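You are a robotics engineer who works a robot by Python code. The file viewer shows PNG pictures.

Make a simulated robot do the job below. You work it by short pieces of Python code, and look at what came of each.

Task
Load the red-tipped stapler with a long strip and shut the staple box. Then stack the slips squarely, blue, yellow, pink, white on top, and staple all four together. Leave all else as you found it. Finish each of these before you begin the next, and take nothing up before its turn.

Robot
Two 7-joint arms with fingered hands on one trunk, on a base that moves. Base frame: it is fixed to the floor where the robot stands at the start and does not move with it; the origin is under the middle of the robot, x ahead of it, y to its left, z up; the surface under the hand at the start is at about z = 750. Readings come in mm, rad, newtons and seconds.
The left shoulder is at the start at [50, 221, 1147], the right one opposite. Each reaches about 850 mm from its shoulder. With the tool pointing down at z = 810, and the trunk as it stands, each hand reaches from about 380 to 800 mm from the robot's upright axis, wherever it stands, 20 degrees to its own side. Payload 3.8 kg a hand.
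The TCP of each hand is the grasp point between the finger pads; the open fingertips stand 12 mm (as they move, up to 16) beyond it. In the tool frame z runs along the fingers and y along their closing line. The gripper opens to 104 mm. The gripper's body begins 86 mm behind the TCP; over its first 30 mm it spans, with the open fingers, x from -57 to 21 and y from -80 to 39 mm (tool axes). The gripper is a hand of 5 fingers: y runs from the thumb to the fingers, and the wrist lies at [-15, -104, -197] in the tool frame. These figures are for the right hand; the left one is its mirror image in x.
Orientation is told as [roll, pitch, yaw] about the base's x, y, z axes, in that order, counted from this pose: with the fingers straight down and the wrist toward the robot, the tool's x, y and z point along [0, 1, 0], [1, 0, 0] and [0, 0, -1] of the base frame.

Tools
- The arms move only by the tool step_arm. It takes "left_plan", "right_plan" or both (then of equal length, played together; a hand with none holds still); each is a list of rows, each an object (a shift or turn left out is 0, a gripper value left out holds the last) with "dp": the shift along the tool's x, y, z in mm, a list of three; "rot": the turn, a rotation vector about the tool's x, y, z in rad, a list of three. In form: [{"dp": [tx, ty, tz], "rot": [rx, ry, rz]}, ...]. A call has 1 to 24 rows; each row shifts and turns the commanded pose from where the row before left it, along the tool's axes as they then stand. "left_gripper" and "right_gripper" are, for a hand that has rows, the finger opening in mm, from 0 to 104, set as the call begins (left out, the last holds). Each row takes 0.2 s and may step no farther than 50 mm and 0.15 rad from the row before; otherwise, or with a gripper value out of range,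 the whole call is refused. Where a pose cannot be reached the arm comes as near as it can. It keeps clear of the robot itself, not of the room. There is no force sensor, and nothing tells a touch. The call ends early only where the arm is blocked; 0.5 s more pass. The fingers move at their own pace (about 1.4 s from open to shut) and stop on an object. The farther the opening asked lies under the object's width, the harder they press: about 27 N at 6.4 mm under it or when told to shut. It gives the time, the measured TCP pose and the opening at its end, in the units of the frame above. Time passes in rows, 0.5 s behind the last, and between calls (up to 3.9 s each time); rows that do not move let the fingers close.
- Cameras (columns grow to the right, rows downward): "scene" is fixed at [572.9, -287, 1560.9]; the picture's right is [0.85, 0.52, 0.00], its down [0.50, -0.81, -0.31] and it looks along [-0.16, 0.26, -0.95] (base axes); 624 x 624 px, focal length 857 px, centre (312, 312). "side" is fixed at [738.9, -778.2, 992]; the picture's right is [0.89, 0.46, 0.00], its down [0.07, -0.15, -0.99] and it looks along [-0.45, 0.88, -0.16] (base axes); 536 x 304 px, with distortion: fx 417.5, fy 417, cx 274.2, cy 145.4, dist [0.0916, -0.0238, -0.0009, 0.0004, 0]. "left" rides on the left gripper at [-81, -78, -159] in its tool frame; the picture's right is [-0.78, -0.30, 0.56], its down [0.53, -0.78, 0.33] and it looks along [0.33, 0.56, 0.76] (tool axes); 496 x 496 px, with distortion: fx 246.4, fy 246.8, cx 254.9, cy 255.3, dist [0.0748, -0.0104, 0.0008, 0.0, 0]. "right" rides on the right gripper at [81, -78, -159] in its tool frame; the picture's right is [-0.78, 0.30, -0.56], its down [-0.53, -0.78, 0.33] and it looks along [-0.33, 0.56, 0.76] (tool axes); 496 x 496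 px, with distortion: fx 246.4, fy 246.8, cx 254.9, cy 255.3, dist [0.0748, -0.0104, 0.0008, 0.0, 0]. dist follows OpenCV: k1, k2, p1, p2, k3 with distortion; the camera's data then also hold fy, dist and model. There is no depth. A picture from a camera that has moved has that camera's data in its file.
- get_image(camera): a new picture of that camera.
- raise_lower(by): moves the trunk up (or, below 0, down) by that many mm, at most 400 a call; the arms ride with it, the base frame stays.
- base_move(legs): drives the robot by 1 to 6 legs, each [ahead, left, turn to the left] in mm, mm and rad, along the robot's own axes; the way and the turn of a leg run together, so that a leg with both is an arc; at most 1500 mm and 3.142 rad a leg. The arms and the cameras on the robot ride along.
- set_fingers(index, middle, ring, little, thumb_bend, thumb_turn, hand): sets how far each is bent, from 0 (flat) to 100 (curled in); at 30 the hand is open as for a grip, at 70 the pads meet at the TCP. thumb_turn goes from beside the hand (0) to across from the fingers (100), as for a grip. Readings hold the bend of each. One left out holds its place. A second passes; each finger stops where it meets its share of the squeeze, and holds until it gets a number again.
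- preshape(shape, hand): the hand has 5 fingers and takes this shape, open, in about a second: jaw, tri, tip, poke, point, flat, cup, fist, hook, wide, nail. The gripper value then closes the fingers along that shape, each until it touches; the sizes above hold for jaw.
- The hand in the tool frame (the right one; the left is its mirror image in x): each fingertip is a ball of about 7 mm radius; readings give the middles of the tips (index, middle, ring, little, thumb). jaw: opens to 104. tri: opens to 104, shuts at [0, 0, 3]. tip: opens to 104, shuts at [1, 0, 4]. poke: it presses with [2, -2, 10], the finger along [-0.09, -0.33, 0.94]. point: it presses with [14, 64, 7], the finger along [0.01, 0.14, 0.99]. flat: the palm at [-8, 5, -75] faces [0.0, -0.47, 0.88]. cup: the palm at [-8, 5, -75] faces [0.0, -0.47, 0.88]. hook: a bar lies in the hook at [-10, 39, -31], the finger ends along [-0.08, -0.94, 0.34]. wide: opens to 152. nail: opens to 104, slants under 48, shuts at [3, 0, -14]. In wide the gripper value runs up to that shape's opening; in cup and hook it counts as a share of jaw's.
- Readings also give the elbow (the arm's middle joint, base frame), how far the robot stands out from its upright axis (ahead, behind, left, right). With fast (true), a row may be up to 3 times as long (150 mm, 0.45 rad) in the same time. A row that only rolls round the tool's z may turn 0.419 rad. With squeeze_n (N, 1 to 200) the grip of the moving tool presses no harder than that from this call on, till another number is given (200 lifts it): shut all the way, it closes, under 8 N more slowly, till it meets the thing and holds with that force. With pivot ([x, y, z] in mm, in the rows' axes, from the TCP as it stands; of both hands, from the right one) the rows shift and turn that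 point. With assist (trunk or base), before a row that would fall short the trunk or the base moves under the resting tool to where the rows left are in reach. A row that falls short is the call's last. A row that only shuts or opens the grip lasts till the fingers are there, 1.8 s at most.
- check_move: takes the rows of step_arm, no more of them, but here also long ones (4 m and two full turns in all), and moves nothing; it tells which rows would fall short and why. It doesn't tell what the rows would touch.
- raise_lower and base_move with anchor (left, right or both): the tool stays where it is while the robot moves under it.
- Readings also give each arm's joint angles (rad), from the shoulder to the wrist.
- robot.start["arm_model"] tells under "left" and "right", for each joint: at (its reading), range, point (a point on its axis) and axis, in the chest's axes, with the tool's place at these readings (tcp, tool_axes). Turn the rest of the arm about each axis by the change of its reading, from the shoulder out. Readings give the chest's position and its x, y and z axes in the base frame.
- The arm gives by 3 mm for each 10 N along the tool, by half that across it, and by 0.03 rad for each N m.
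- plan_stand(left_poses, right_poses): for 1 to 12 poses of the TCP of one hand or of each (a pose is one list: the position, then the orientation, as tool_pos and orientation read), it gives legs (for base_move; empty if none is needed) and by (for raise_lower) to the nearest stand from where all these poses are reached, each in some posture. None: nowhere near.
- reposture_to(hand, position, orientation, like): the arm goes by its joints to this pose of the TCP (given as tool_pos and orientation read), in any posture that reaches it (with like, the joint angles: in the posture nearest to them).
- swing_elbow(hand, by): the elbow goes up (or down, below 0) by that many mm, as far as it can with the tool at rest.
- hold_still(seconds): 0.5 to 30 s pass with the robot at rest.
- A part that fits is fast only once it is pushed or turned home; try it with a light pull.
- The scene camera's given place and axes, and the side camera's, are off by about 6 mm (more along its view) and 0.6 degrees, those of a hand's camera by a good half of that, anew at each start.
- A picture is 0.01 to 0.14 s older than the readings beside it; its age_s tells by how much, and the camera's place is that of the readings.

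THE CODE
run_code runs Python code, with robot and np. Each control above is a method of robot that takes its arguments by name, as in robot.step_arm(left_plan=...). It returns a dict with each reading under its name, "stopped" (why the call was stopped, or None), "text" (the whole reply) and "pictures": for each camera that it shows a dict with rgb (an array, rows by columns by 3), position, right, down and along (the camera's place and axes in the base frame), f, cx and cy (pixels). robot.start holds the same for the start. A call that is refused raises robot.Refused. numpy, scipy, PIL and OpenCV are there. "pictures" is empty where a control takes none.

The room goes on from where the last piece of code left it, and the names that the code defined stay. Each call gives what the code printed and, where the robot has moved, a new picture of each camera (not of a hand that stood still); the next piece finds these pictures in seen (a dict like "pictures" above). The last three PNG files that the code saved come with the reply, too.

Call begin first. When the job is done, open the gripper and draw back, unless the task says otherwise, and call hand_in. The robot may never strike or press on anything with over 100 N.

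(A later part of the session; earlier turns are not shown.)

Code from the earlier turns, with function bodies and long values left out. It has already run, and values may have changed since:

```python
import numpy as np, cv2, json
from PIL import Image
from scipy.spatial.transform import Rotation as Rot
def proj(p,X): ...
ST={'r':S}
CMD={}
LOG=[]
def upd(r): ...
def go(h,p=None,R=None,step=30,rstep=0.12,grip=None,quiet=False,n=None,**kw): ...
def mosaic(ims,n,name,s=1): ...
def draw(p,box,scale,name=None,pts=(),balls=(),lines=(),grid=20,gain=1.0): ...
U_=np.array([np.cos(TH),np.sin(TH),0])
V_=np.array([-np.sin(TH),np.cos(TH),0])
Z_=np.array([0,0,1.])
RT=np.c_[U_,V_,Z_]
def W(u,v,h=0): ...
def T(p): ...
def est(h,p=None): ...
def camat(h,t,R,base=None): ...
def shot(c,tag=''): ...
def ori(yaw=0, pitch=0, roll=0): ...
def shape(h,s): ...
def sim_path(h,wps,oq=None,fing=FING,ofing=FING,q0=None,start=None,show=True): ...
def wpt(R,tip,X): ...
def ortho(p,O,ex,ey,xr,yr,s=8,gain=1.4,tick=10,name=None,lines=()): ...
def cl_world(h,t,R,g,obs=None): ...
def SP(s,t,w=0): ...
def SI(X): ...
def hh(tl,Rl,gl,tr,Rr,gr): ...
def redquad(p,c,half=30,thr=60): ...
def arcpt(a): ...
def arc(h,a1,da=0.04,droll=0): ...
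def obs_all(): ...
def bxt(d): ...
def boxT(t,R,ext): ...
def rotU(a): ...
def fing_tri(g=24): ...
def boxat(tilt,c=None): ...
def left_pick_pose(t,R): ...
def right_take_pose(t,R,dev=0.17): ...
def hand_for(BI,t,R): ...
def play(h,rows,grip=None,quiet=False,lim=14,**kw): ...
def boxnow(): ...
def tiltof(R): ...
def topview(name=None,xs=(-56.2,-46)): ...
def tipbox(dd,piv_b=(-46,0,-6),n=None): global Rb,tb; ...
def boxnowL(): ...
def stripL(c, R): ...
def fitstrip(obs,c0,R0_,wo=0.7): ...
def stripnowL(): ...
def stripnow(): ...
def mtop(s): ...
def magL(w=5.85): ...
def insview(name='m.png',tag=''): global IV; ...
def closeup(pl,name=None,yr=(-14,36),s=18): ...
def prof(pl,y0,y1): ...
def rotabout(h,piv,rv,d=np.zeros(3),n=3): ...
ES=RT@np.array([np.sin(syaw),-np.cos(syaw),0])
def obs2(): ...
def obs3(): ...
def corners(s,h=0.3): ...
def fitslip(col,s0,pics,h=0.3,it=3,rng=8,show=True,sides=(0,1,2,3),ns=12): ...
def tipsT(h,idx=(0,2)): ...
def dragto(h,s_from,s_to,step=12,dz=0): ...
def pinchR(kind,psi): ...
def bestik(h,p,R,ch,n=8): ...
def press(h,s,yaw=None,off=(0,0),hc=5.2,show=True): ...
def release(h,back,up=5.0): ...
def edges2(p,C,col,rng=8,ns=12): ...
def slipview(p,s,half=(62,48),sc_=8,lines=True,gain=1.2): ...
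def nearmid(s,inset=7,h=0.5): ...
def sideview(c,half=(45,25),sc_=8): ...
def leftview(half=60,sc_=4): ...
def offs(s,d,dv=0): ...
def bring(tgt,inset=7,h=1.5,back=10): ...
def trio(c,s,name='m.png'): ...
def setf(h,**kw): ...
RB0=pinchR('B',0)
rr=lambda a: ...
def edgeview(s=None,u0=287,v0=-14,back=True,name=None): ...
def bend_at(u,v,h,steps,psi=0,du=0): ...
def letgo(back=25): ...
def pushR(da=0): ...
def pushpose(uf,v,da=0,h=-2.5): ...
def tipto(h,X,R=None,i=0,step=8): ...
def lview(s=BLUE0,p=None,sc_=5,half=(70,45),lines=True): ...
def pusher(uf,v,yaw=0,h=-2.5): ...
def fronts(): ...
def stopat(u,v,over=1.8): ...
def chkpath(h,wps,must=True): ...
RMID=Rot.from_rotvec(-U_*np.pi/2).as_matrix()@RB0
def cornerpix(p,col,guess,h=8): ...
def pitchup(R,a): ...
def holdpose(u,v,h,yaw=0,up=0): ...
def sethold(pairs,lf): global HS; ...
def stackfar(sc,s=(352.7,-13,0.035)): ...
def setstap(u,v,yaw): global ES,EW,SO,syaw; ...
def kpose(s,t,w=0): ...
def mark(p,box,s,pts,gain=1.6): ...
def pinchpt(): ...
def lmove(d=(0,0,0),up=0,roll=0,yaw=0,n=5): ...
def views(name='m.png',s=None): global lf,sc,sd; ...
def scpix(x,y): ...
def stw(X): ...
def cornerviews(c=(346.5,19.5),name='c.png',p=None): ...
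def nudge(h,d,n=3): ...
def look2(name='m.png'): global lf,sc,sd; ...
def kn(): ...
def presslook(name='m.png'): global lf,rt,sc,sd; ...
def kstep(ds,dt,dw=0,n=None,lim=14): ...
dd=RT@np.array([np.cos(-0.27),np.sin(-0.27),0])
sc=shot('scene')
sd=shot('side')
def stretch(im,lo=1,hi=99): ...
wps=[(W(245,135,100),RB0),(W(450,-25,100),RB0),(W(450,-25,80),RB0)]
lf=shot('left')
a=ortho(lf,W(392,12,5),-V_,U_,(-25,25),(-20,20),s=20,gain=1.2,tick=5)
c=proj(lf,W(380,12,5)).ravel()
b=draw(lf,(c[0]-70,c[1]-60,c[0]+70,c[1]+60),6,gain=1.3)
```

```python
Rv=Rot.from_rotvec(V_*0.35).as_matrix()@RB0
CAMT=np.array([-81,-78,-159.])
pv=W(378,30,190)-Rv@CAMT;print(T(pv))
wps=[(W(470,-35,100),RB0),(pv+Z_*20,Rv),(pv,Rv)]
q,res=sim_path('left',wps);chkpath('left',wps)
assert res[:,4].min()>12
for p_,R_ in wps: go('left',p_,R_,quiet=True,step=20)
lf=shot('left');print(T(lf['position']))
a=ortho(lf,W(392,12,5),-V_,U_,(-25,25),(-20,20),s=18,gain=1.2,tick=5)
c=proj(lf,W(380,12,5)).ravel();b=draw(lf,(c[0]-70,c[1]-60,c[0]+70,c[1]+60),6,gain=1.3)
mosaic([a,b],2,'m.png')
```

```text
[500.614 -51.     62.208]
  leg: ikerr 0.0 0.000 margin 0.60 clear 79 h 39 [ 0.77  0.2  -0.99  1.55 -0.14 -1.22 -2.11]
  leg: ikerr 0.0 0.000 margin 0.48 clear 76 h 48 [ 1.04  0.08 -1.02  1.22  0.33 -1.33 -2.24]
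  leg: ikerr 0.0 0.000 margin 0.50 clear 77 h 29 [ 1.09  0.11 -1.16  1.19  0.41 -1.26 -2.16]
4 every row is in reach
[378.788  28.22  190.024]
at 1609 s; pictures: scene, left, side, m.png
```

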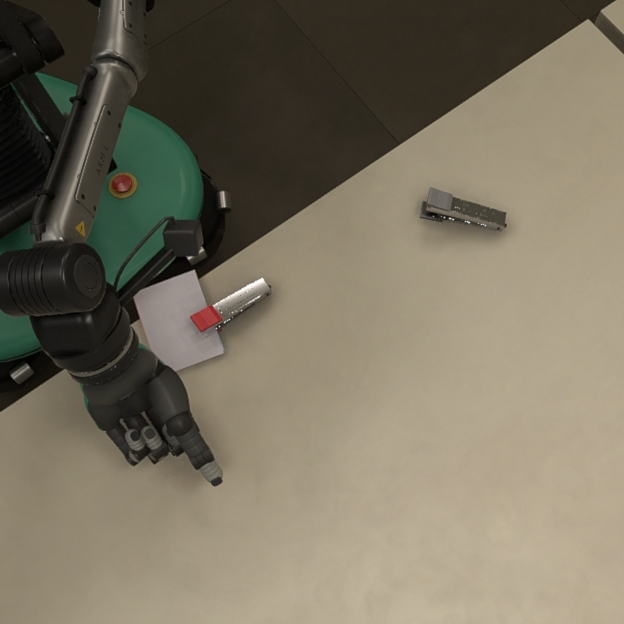

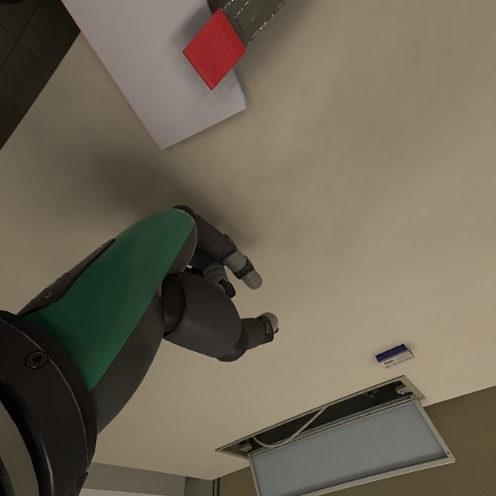

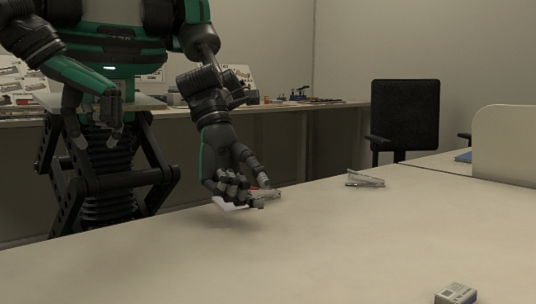

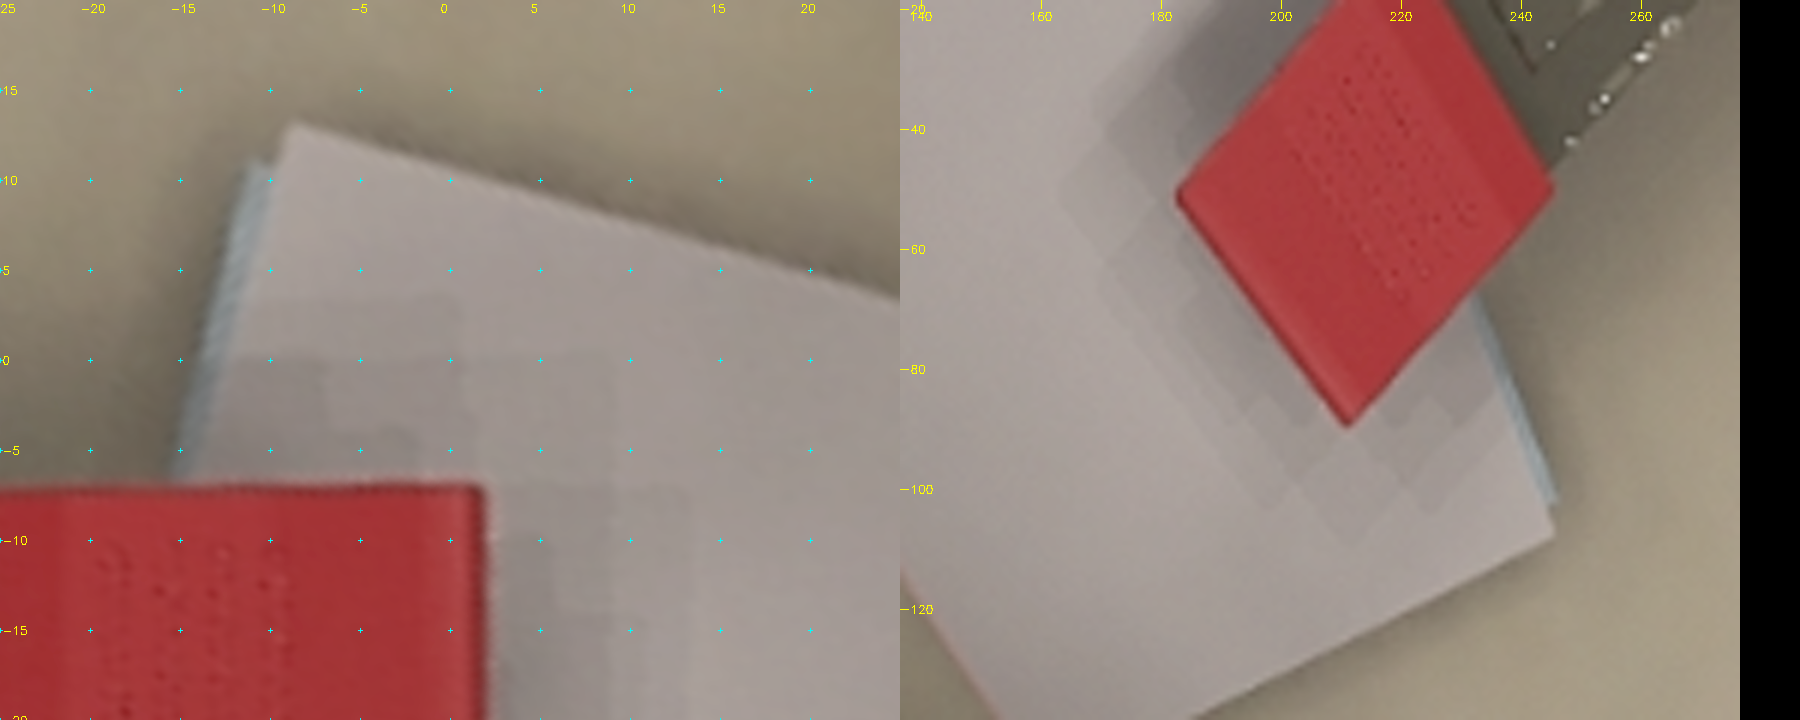

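```python
L=[p for p in LOG[-90:] if p['cam']=='left']
for p in L: print(p['id'],T(p['tool'][0]).round(0))
```

```text
1367 [280.  37.   4.]
1372 [280.  37.   4.]
1377 [261.  39.   4.]
1385 [261.  39.   4.]
1392 [260.  39.   5.]
1400 [259.  39.   4.]
1412 [259.  39.   6.]
1419 [259.  39.   6.]
1429 [261.  40.   4.]
1434 [261.  40.   4.]
1443 [244. 136.  26.]
1449 [244. 136.  26.]
1453 [449. -23.  81.]
1454 [499. -51.  61.]
at 1609 s; pictures: none, as the robot has not moved
```

```python
def LP(i):
    p=LOG[i];t,R=est('left',LOG[1419]);return camat('left',t,R,p)
ims=[]
for i in (1377,1385,1392,1400,1412,1419):
    q=LP(i);ims.append(ortho(q,SP(0,0,-8),ES,Z_,(-4,92),(-2,38),s=10,gain=1.4,tick=5))
mosaic(ims,2,'m.png')
# top edge of the cover against the desk
for i in (1377,1385,1392,1400,1412,1419):
    q=LP(i);im=ortho(q,SP(0,0,-8),ES,Z_,(0,60),(10,38),s=10,gain=1.0,tick=1000).astype(float).mean(2)
    im=cv2.GaussianBlur(im,(0,0),3);ys=[]
    xs=np.arange(60,500,10)
    for x in xs:
        col=im[:,x];ref=col[15:35].mean();j=35+np.argmax(col[35:]<ref-14);ys.append(38-j/10)
    A=np.polyfit(xs/10,ys,1);r=np.array(ys)-np.polyval(A,xs/10);k=abs(r)<0.5;A=np.polyfit(xs[k]/10,np.array(ys)[k],1)
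    print(i,'slope',round(A[0],4),'t at 6',round(np.polyval(A,6),2),'t at 77',round(np.polyval(A,77),2),k.sum())
```

```text
1377 slope 0.2214 t at 6 22.16 t at 77 37.88 44
1385 slope 0.1562 t at 6 22.0 t at 77 33.09 44
1392 slope 0.08 t at 6 21.69 t at 77 27.37 44
1400 slope 0.0523 t at 6 21.38 t at 77 25.09 24
1412 slope 0.0829 t at 6 21.73 t at 77 27.62 5
1419 slope 0.0666 t at 6 20.94 t at 77 25.67 20
at 1609 s; pictures: m.png
```

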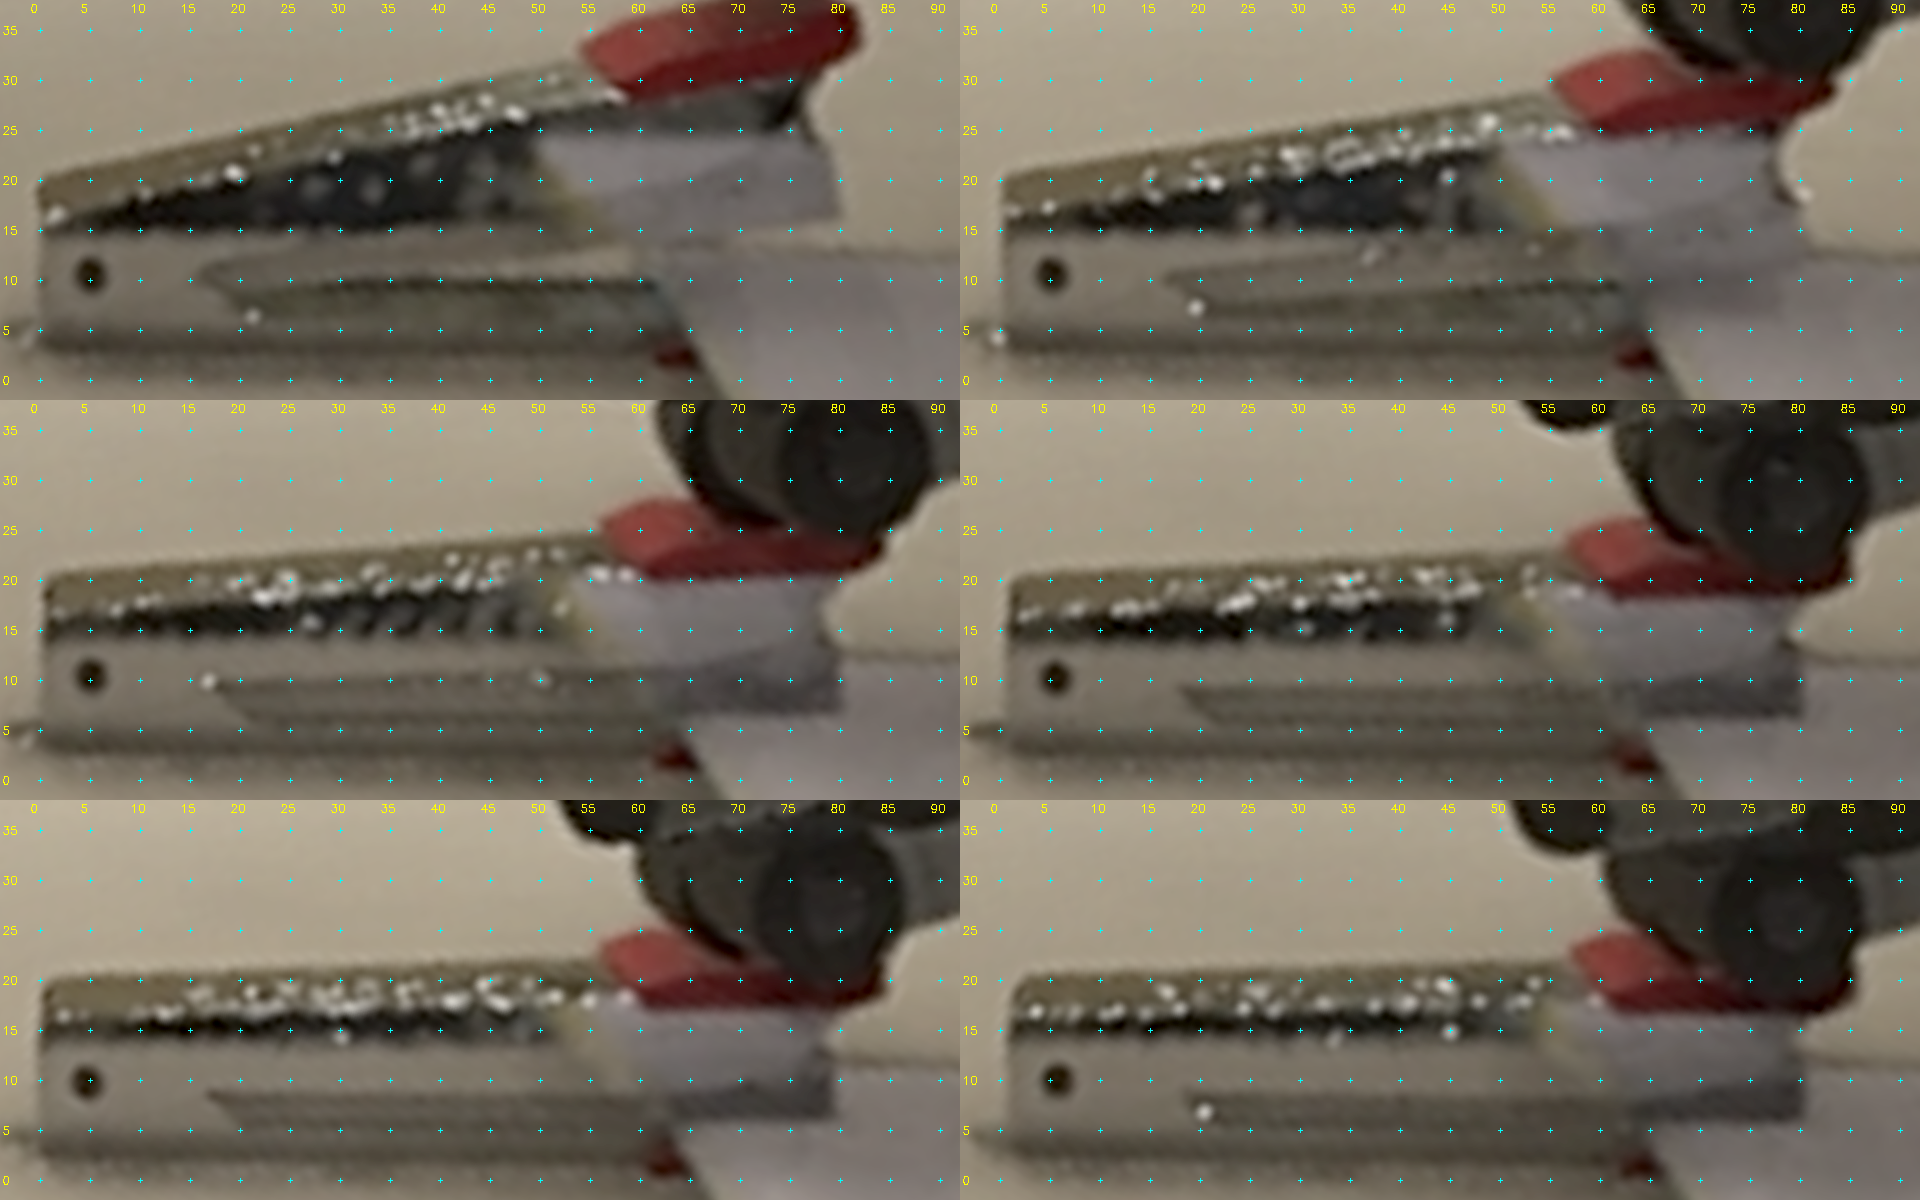

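```python
lf_top=lf
wps=[(pv+Z_*25,Rv),(W(470,-35,105),RB0),(W(300,100,95),RB0),(W(250,110,50),RB0)]
chkpath('left',wps)
for p_,R_ in wps: go('left',p_,R_,quiet=True,step=25)
shape('right','poke');hold=upd(robot.hold_still(seconds=1.0));tp=np.array(ST['r']['right_fingertips']);print(tp)
Rn=ori(np.pi/2-0.27)
wps=[(wpt(Rn,tp[0],W(400,-120,110)),Rn),(wpt(Rn,tp[0],W(414,0,70)),Rn),(wpt(Rn,tp[0],W(414,0,7.5)),Rn)]
sim_path('right',wps);chkpath('right',wps)
for p_,R_ in wps[:2]: go('right',p_,R_,quiet=True,step=25)
t_,p=tipto('right',W(414,0,30));print(tipsT('right',(0,1,2,3,4))[0])
```

```text
9 every row is in reach
[[  2.4  -0.2   3.2]
 [ -8.8  -4.  -46.7]
 [-25.2  -7.6 -56.4]
 [-37.8  -8.3 -60.7]
 [  5.9  -2.8 -40.6]]
  leg: ikerr 0.0 0.000 margin 0.58 clear 251 h 101 [ 1.27  0.65 -1.19  1.44  1.59 -1.1  -0.66]
  leg: ikerr 0.0 0.000 margin 0.68 clear 176 h 61 [ 1.23  0.28 -1.17  1.16  1.39 -1.05 -0.59]
  leg: ikerr 0.0 0.000 margin 0.62 clear 167 h -1 [ 1.13  0.22 -1.15  1.03  1.36 -0.97 -0.71]
8 every row is in reach
[[413.5  -0.7  29.3]
 [423.5  -7.3  79.1]
 [438.4 -15.1  88.8]
 [450.4 -19.2  93. ]
 [409.7  -2.2  73.1]]
at 1624 s; pictures: scene, right, left, side
```

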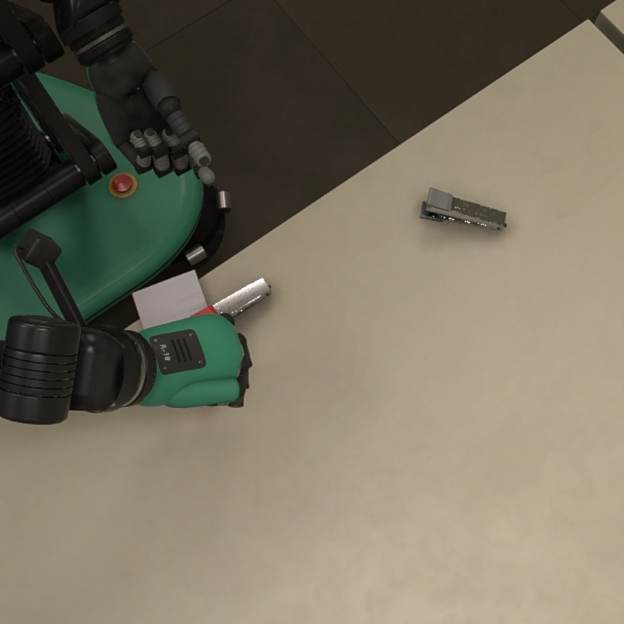

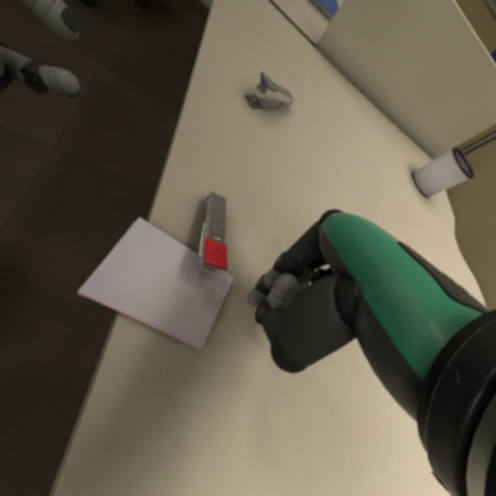

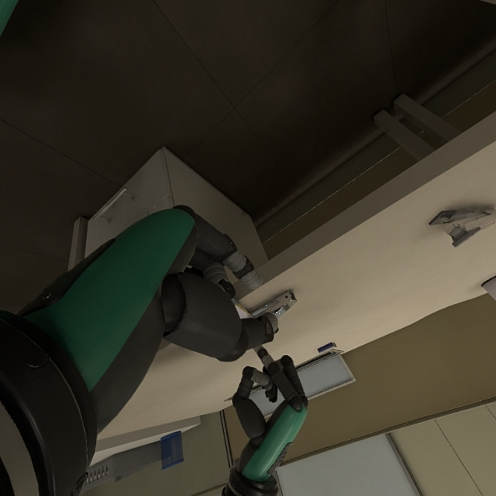

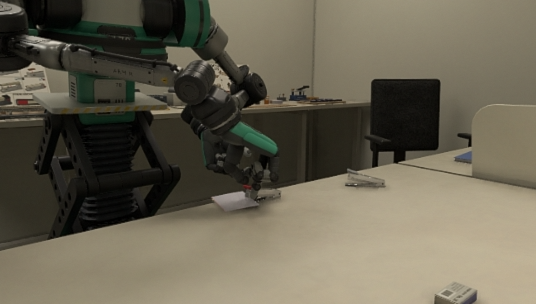

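```python
def edgepos(p,P,n,h=5,L=14,half=5):
    # subpixel position of a bright->dark edge along n (table frame 2D) near P
    n=np.array(n,float);n3=RT@np.array([n[0],n[1],0]);e3=np.cross(n3,Z_)
    im=ortho(p,W(P[0],P[1],h),e3,n3,(-half,half),(-L,L),s=10,gain=1.0,tick=1000).astype(float)[...,2]
    pr=im[:,30:].mean(1)[::-1];g=np.gradient(cv2.GaussianBlur(pr[:,None],(0,0),6).ravel());g[:35]=0;g[-35:]=0
    j=np.argmin(g);w=np.clip(-g[j-15:j+16],0,None);return round(float((np.arange(j-15,j+16)*w).sum()/w.sum()/10-L),2)
ax=np.array([0.964,-0.267])
def nearpos():
    global sc
    sc=shot('scene');return edgepos(sc,(313,36),-ax),edgepos(sc,(303,-2),-ax),edgepos(sc,(332,42),(0.267,0.964))
print(nearpos())
t_,p=tipto('right',W(410,0.5,7.8));print(t_,nearpos())
e0=np.array(nearpos())
for k in range(8):
    t_=nudge('right',(-1.3*0.964,1.3*0.267,float(np.clip(7.5-t_[2],-1,0.5))),n=2);e=np.array(nearpos());print((e-e0).round(2))
    if e[0]-e0[0]>1.9: break
sd=shot('side');rt=shot('right')
mosaic([draw(rt,(170,235,290,355),7,gain=1.3),draw(sd,(205,175,285,220),12,gain=1.3)],2,'m.png')
```

```text
(0.1, -0.37, 0.28)
[410.3   1.    8. ] (0.1, -0.38, 0.27)
right tip [410.    0.7   8.6] [ 2.4 -0.2  3.2]
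[ 0.    0.   -0.01]
right tip [405.9   0.5   8.1] [ 3.2 -1.2  2.9]
[0. 0. 0.]
right tip [405.2   0.9   7.9] [ 1.9 -0.4  3. ]
[0.   0.   0.01]
right tip [405.5  -0.2   9.3] [ 2.2 -2.2  1. ]
[0.01 0.   0.  ]
right tip [400.5  -2.9   7.9] [ 3.4 -5.5  1.1]
[ 2.51  4.22 -0.35]
at 1628 s; pictures: scene, right, side, m.png
```

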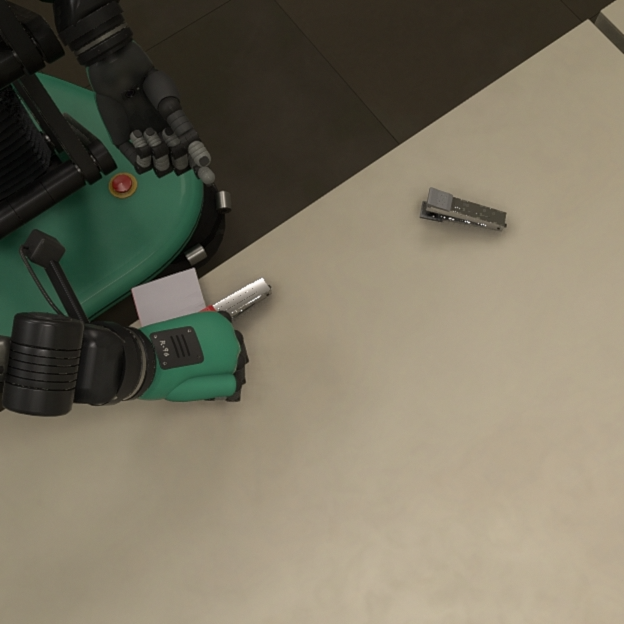

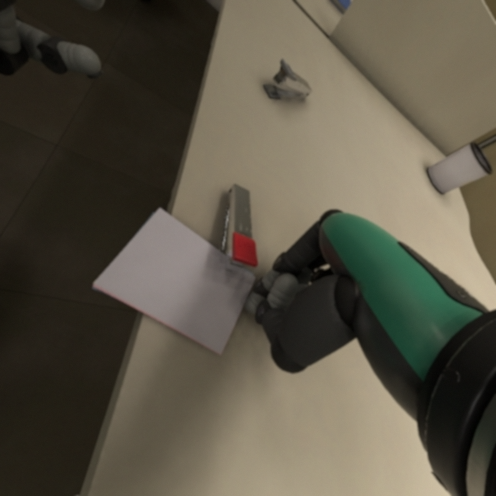

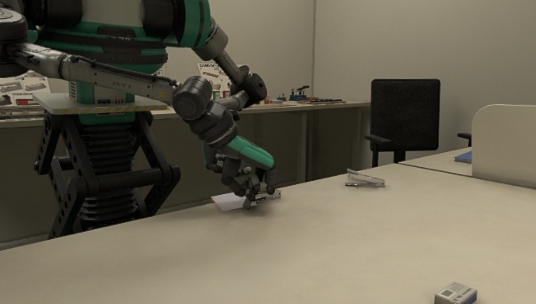

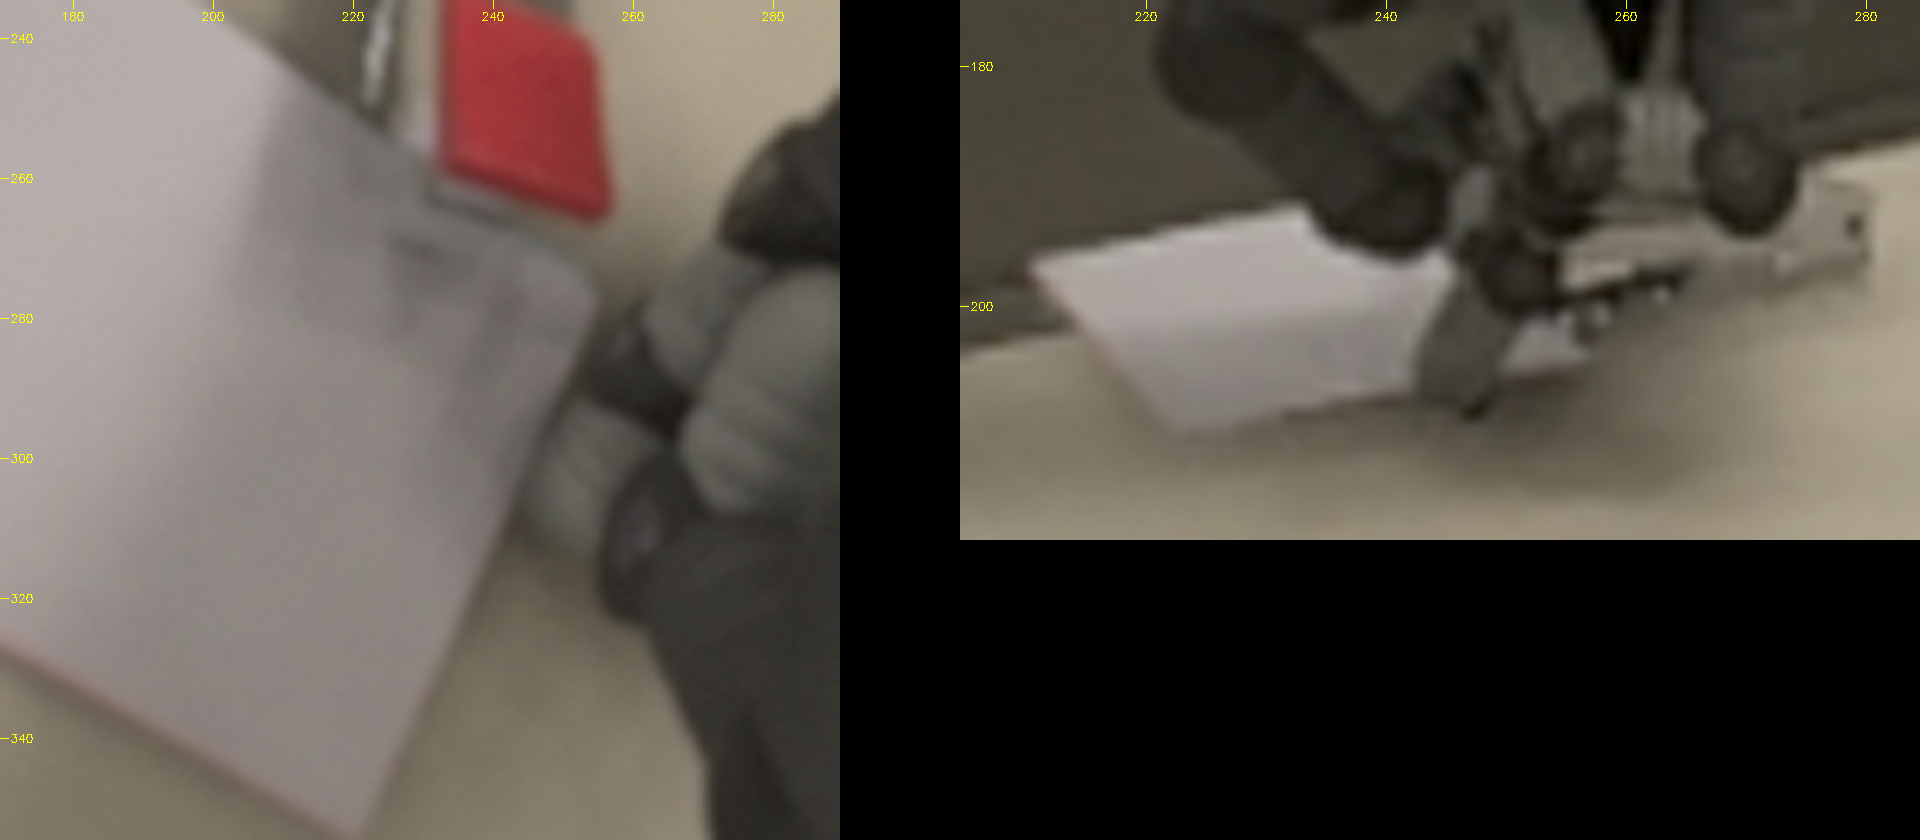

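```python
nudge('right',(5,-1,4),n=4);nudge('right',(4,-1,25),n=4)
go('right',CMD['right'][0]+Z_*40,quiet=True,step=20);go('right',W(380,-150,110),quiet=True,step=25)
def cviews(c,yaw,name='c.png',p=None,hs=(5,1,5,3),sat=2):
    p=p or shot('scene');ims=[];ey=RT@np.array([np.cos(yaw),np.sin(yaw),0]);ex=np.cross(ey,Z_)
    for (a,b),h in zip(((45.7,-32.7),(45.7,32.7),(-45.7,-32.7),(-45.7,32.7)),hs):
        im=ortho(p,W(c[0],c[1],h)+ey*a+ex*b,ex,ey,(-12,12),(-12,12),s=18,gain=1.0,tick=4)
        hsv=cv2.cvtColor(im,cv2.COLOR_RGB2HSV).astype(float);hsv[...,1]=np.clip(hsv[...,1]*sat,0,255);ims.append(cv2.cvtColor(hsv.astype(np.uint8),cv2.COLOR_HSV2RGB))
    mosaic(ims,4,name);return p
sc=cviews((348.5,3.5),-0.3)
Image.fromarray(ortho(sc,W(350,10,4),-V_,U_,(-60,70),(-60,65),s=8,gain=1.1,tick=10)).save('a.png')
```

```text
right tip [409.3   2.4   8. ] [2.5 2.4 4.2]
right tip [412.1   1.3  33.5] [1.9 1.8 3.6]
at 1634 s; pictures: scene, right, left, side, c.png, a.png
```

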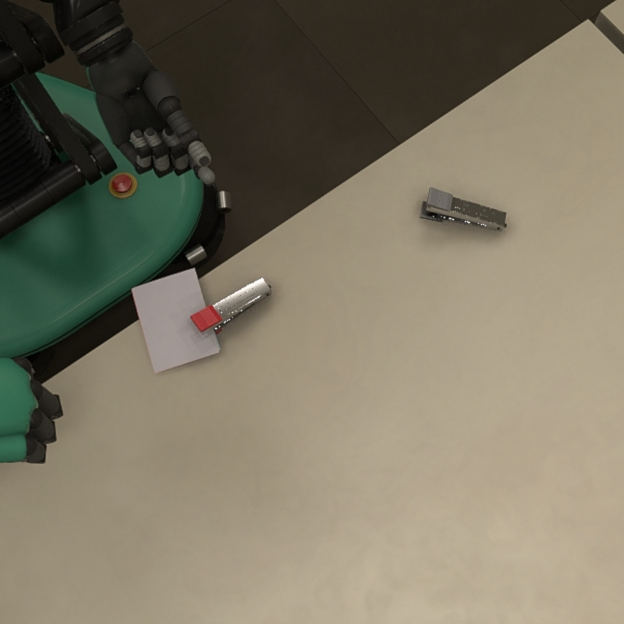

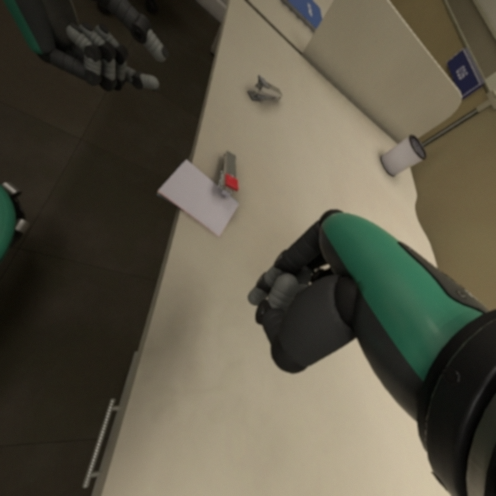

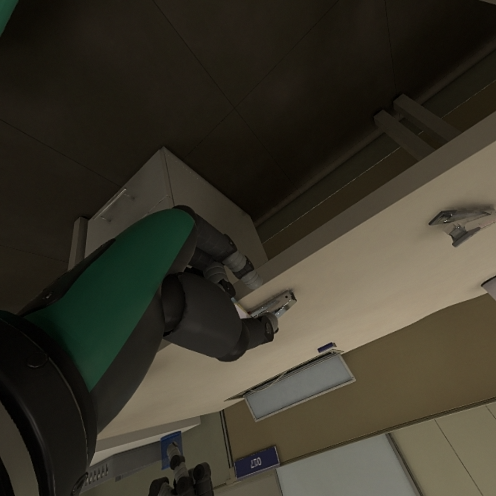

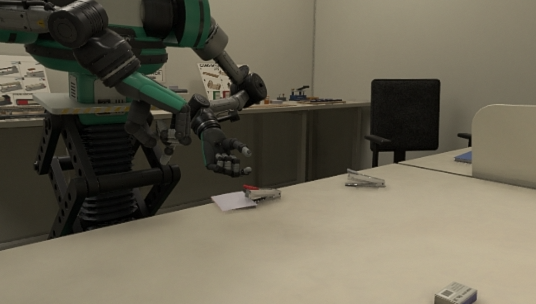

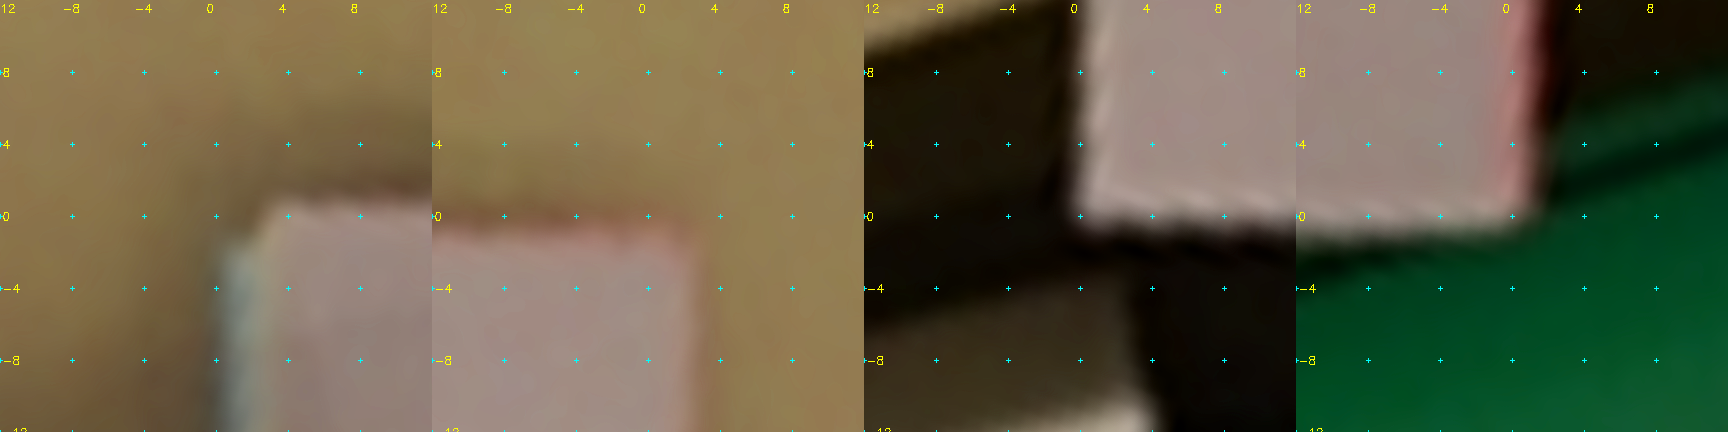

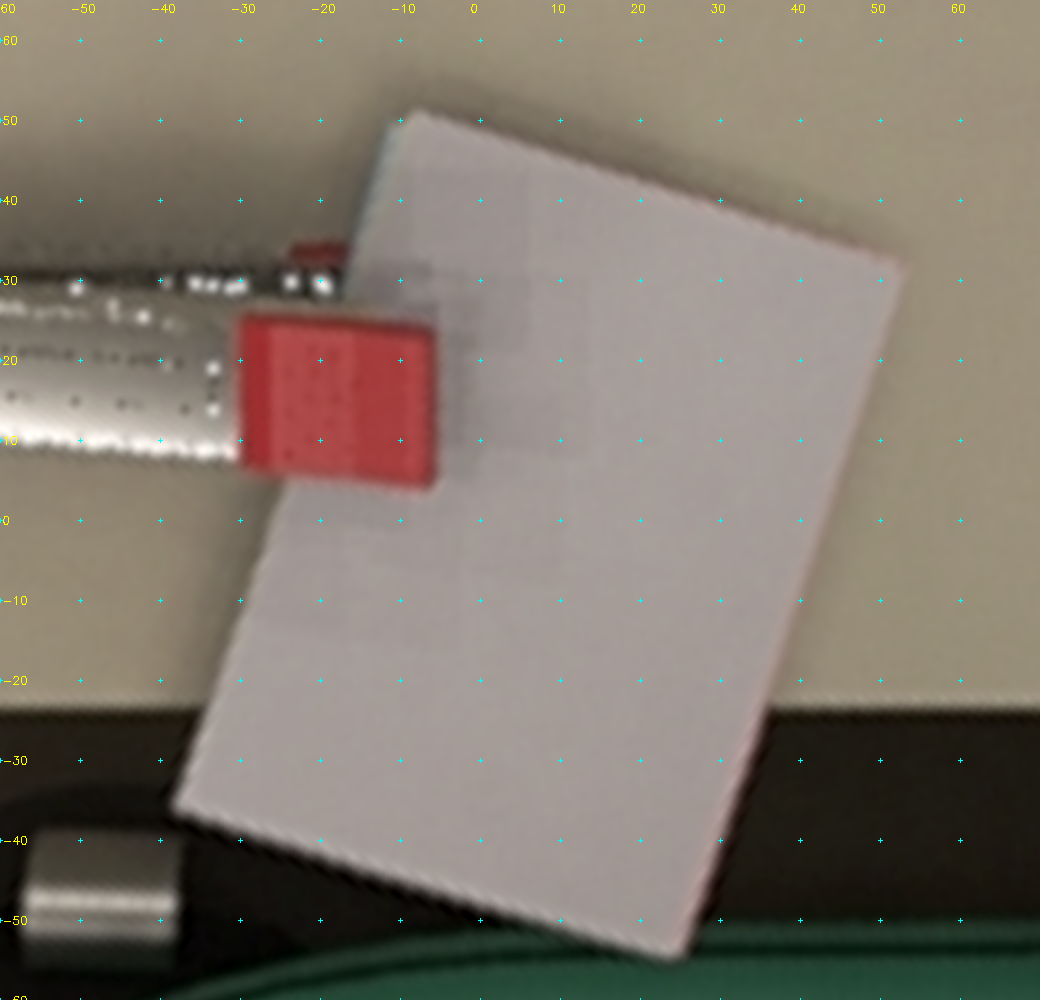

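```python
shape('right','flat');upd(robot.hold_still(seconds=1.0));setf('right',index=19,middle=3,ring=8,little=5);tp=setf('right',index=19);print(tp)
Rn=ori(-0.1)
wps=[(wpt(Rn,tp[0],W(362,-120,110)),Rn),(wpt(Rn,tp[0],W(362,-50,45)),Rn),(wpt(Rn,tp[0],W(362,-50,7.5)),Rn),(wpt(Rn,tp[0],W(365,-25,7.5)),Rn)]
sim_path('right',wps);chkpath('right',wps)
for p_,R_ in wps[:2]: go('right',p_,R_,quiet=True,step=25)
t_,p=tipto('right',W(362,-50,20));t_,p=tipto('right',W(362,-49,8.5));print(tipsT('right',(0,1,2,3,4))[0])
def farleft(name=None):
    global sc
    sc=shot('scene');im=ortho(sc,W(398,22,5),-V_,U_,(-18,12),(-14,12),s=18,gain=1.0,tick=4)
    hsv=cv2.cvtColor(im,cv2.COLOR_RGB2HSV).astype(float);hsv[...,1]=np.clip(hsv[...,1]*2,0,255);return cv2.cvtColor(hsv.astype(np.uint8),cv2.COLOR_HSV2RGB)
ims=[farleft()]
t_=nudge('right',(0,4,7.5-t_[2]));ims.append(farleft())
t_=nudge('right',(0.4,4,float(np.clip(7.2-t_[2],-1.5,0.5))));ims.append(farleft())
mosaic(ims,3,'m.png')
```

```text
[[  8.8  89.4 -17.8]
 [-11.  109.3 -22.4]
 [-30.7  88.7 -15.3]
 [-53.7  73.4 -32.7]
 [ 41.5  56.7 -47.4]]
  leg: ikerr 0.0 0.000 margin 0.28 clear 148 h 80 [ 1.04  0.73 -1.28  2.23  0.43 -1.64  1.43]
  leg: ikerr 0.0 0.000 margin 0.35 clear 76 h 15 [ 0.95  0.48 -1.37  1.99  0.24 -1.62  1.47]
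  leg: ikerr 0.0 0.000 margin 0.42 clear 50 h -22 [ 0.85  0.46 -1.36  1.92  0.15 -1.54  1.46]
  leg: ikerr 0.0 0.000 margin 0.44 clear 39 h -22 [ 0.82  0.36 -1.32  1.85  0.1  -1.57  1.42]
9 every row is in reach
[[ 363.4  -48.2    9.1]
 [ 396.5  -70.8   27.4]
 [ 373.5  -88.5   20.7]
 [ 356.7 -109.8   37.7]
 [ 349.4  -13.5   52.5]]
right tip [363.5 -44.8   7.6] [ 8.3 74.1 -4. ]
right tip [363.2 -40.9   8.2] [ 8.3 74.1 -4. ]
at 1648 s; pictures: scene, right, left, side, m.png
```

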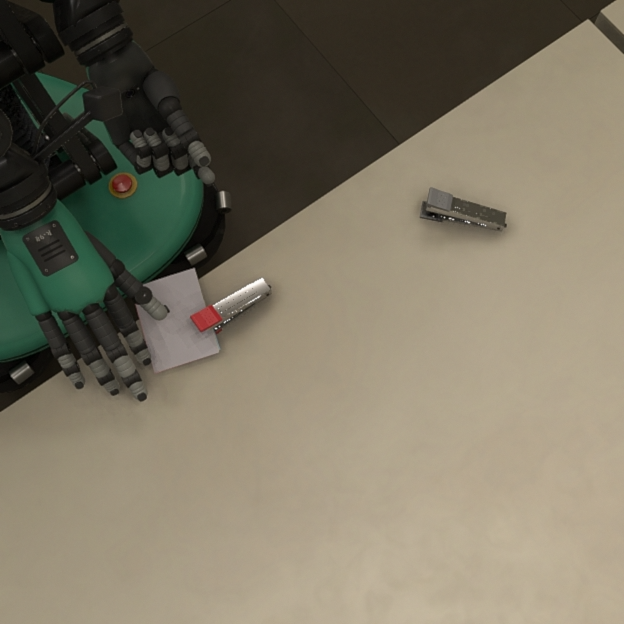

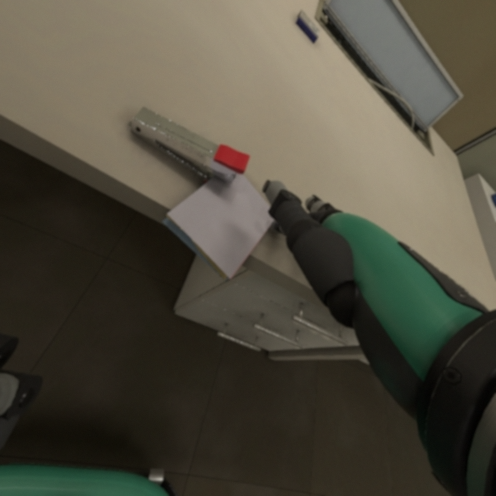

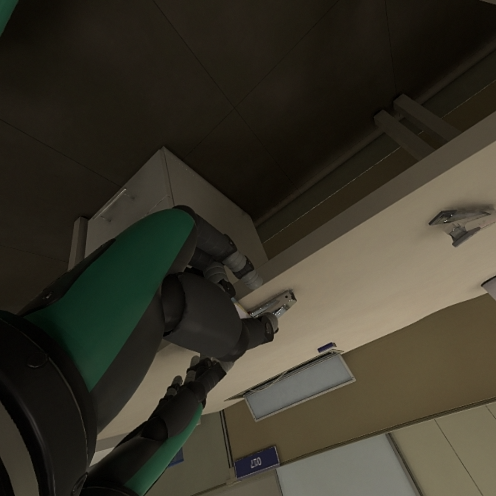

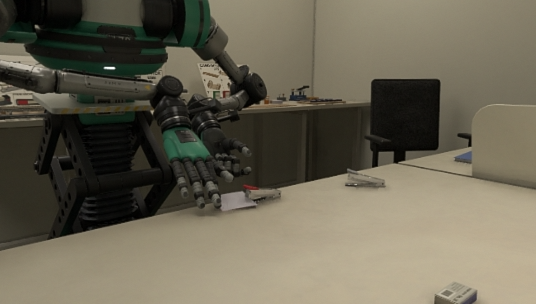

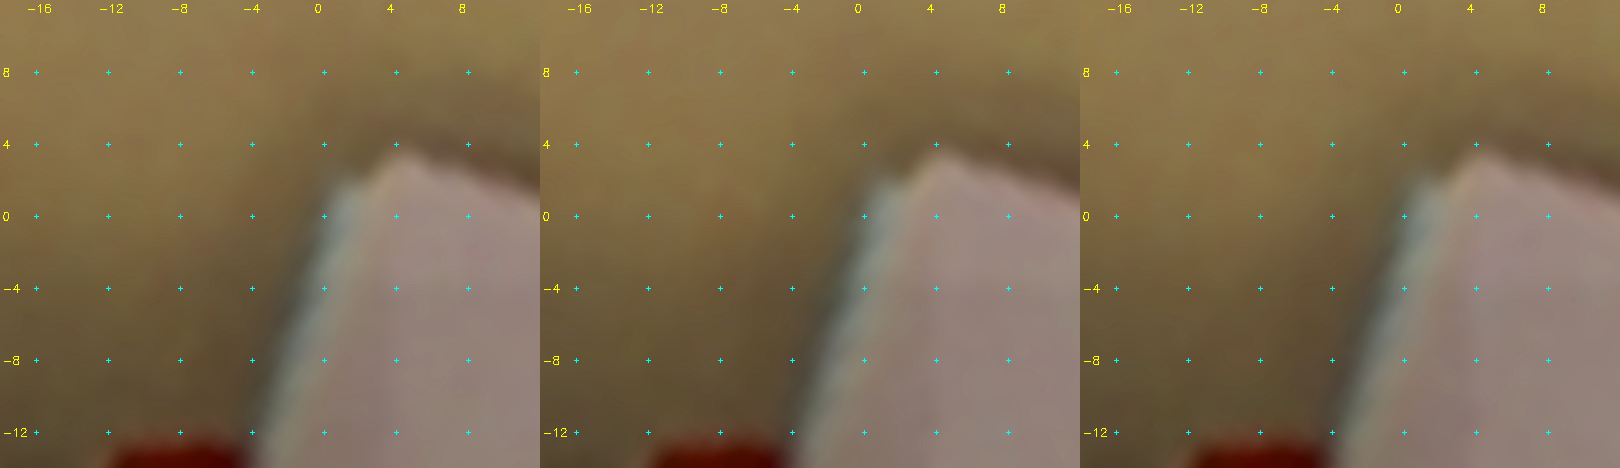

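```python
ims=[]
for k in range(3):
    t_=nudge('right',(0.3,2.6,float(np.clip(6.8-t_[2],-1.0,0.5))),n=4);ims.append(farleft())
mosaic(ims,3,'m.png')
sd=shot('side');Image.fromarray(draw(sd,(200,178,280,220),14,gain=1.3)).save('a.png')
```

```text
right tip [363.4 -37.5   7.2] [ 8.3 74.1 -4. ]
right tip [363.5 -35.7   6.9] [ 8.3 74.1 -4. ]
right tip [363.4 -32.8   7.1] [ 7.8 74.  -4.6]
at 1652 s; pictures: scene, right, left, side, m.png, a.png
```

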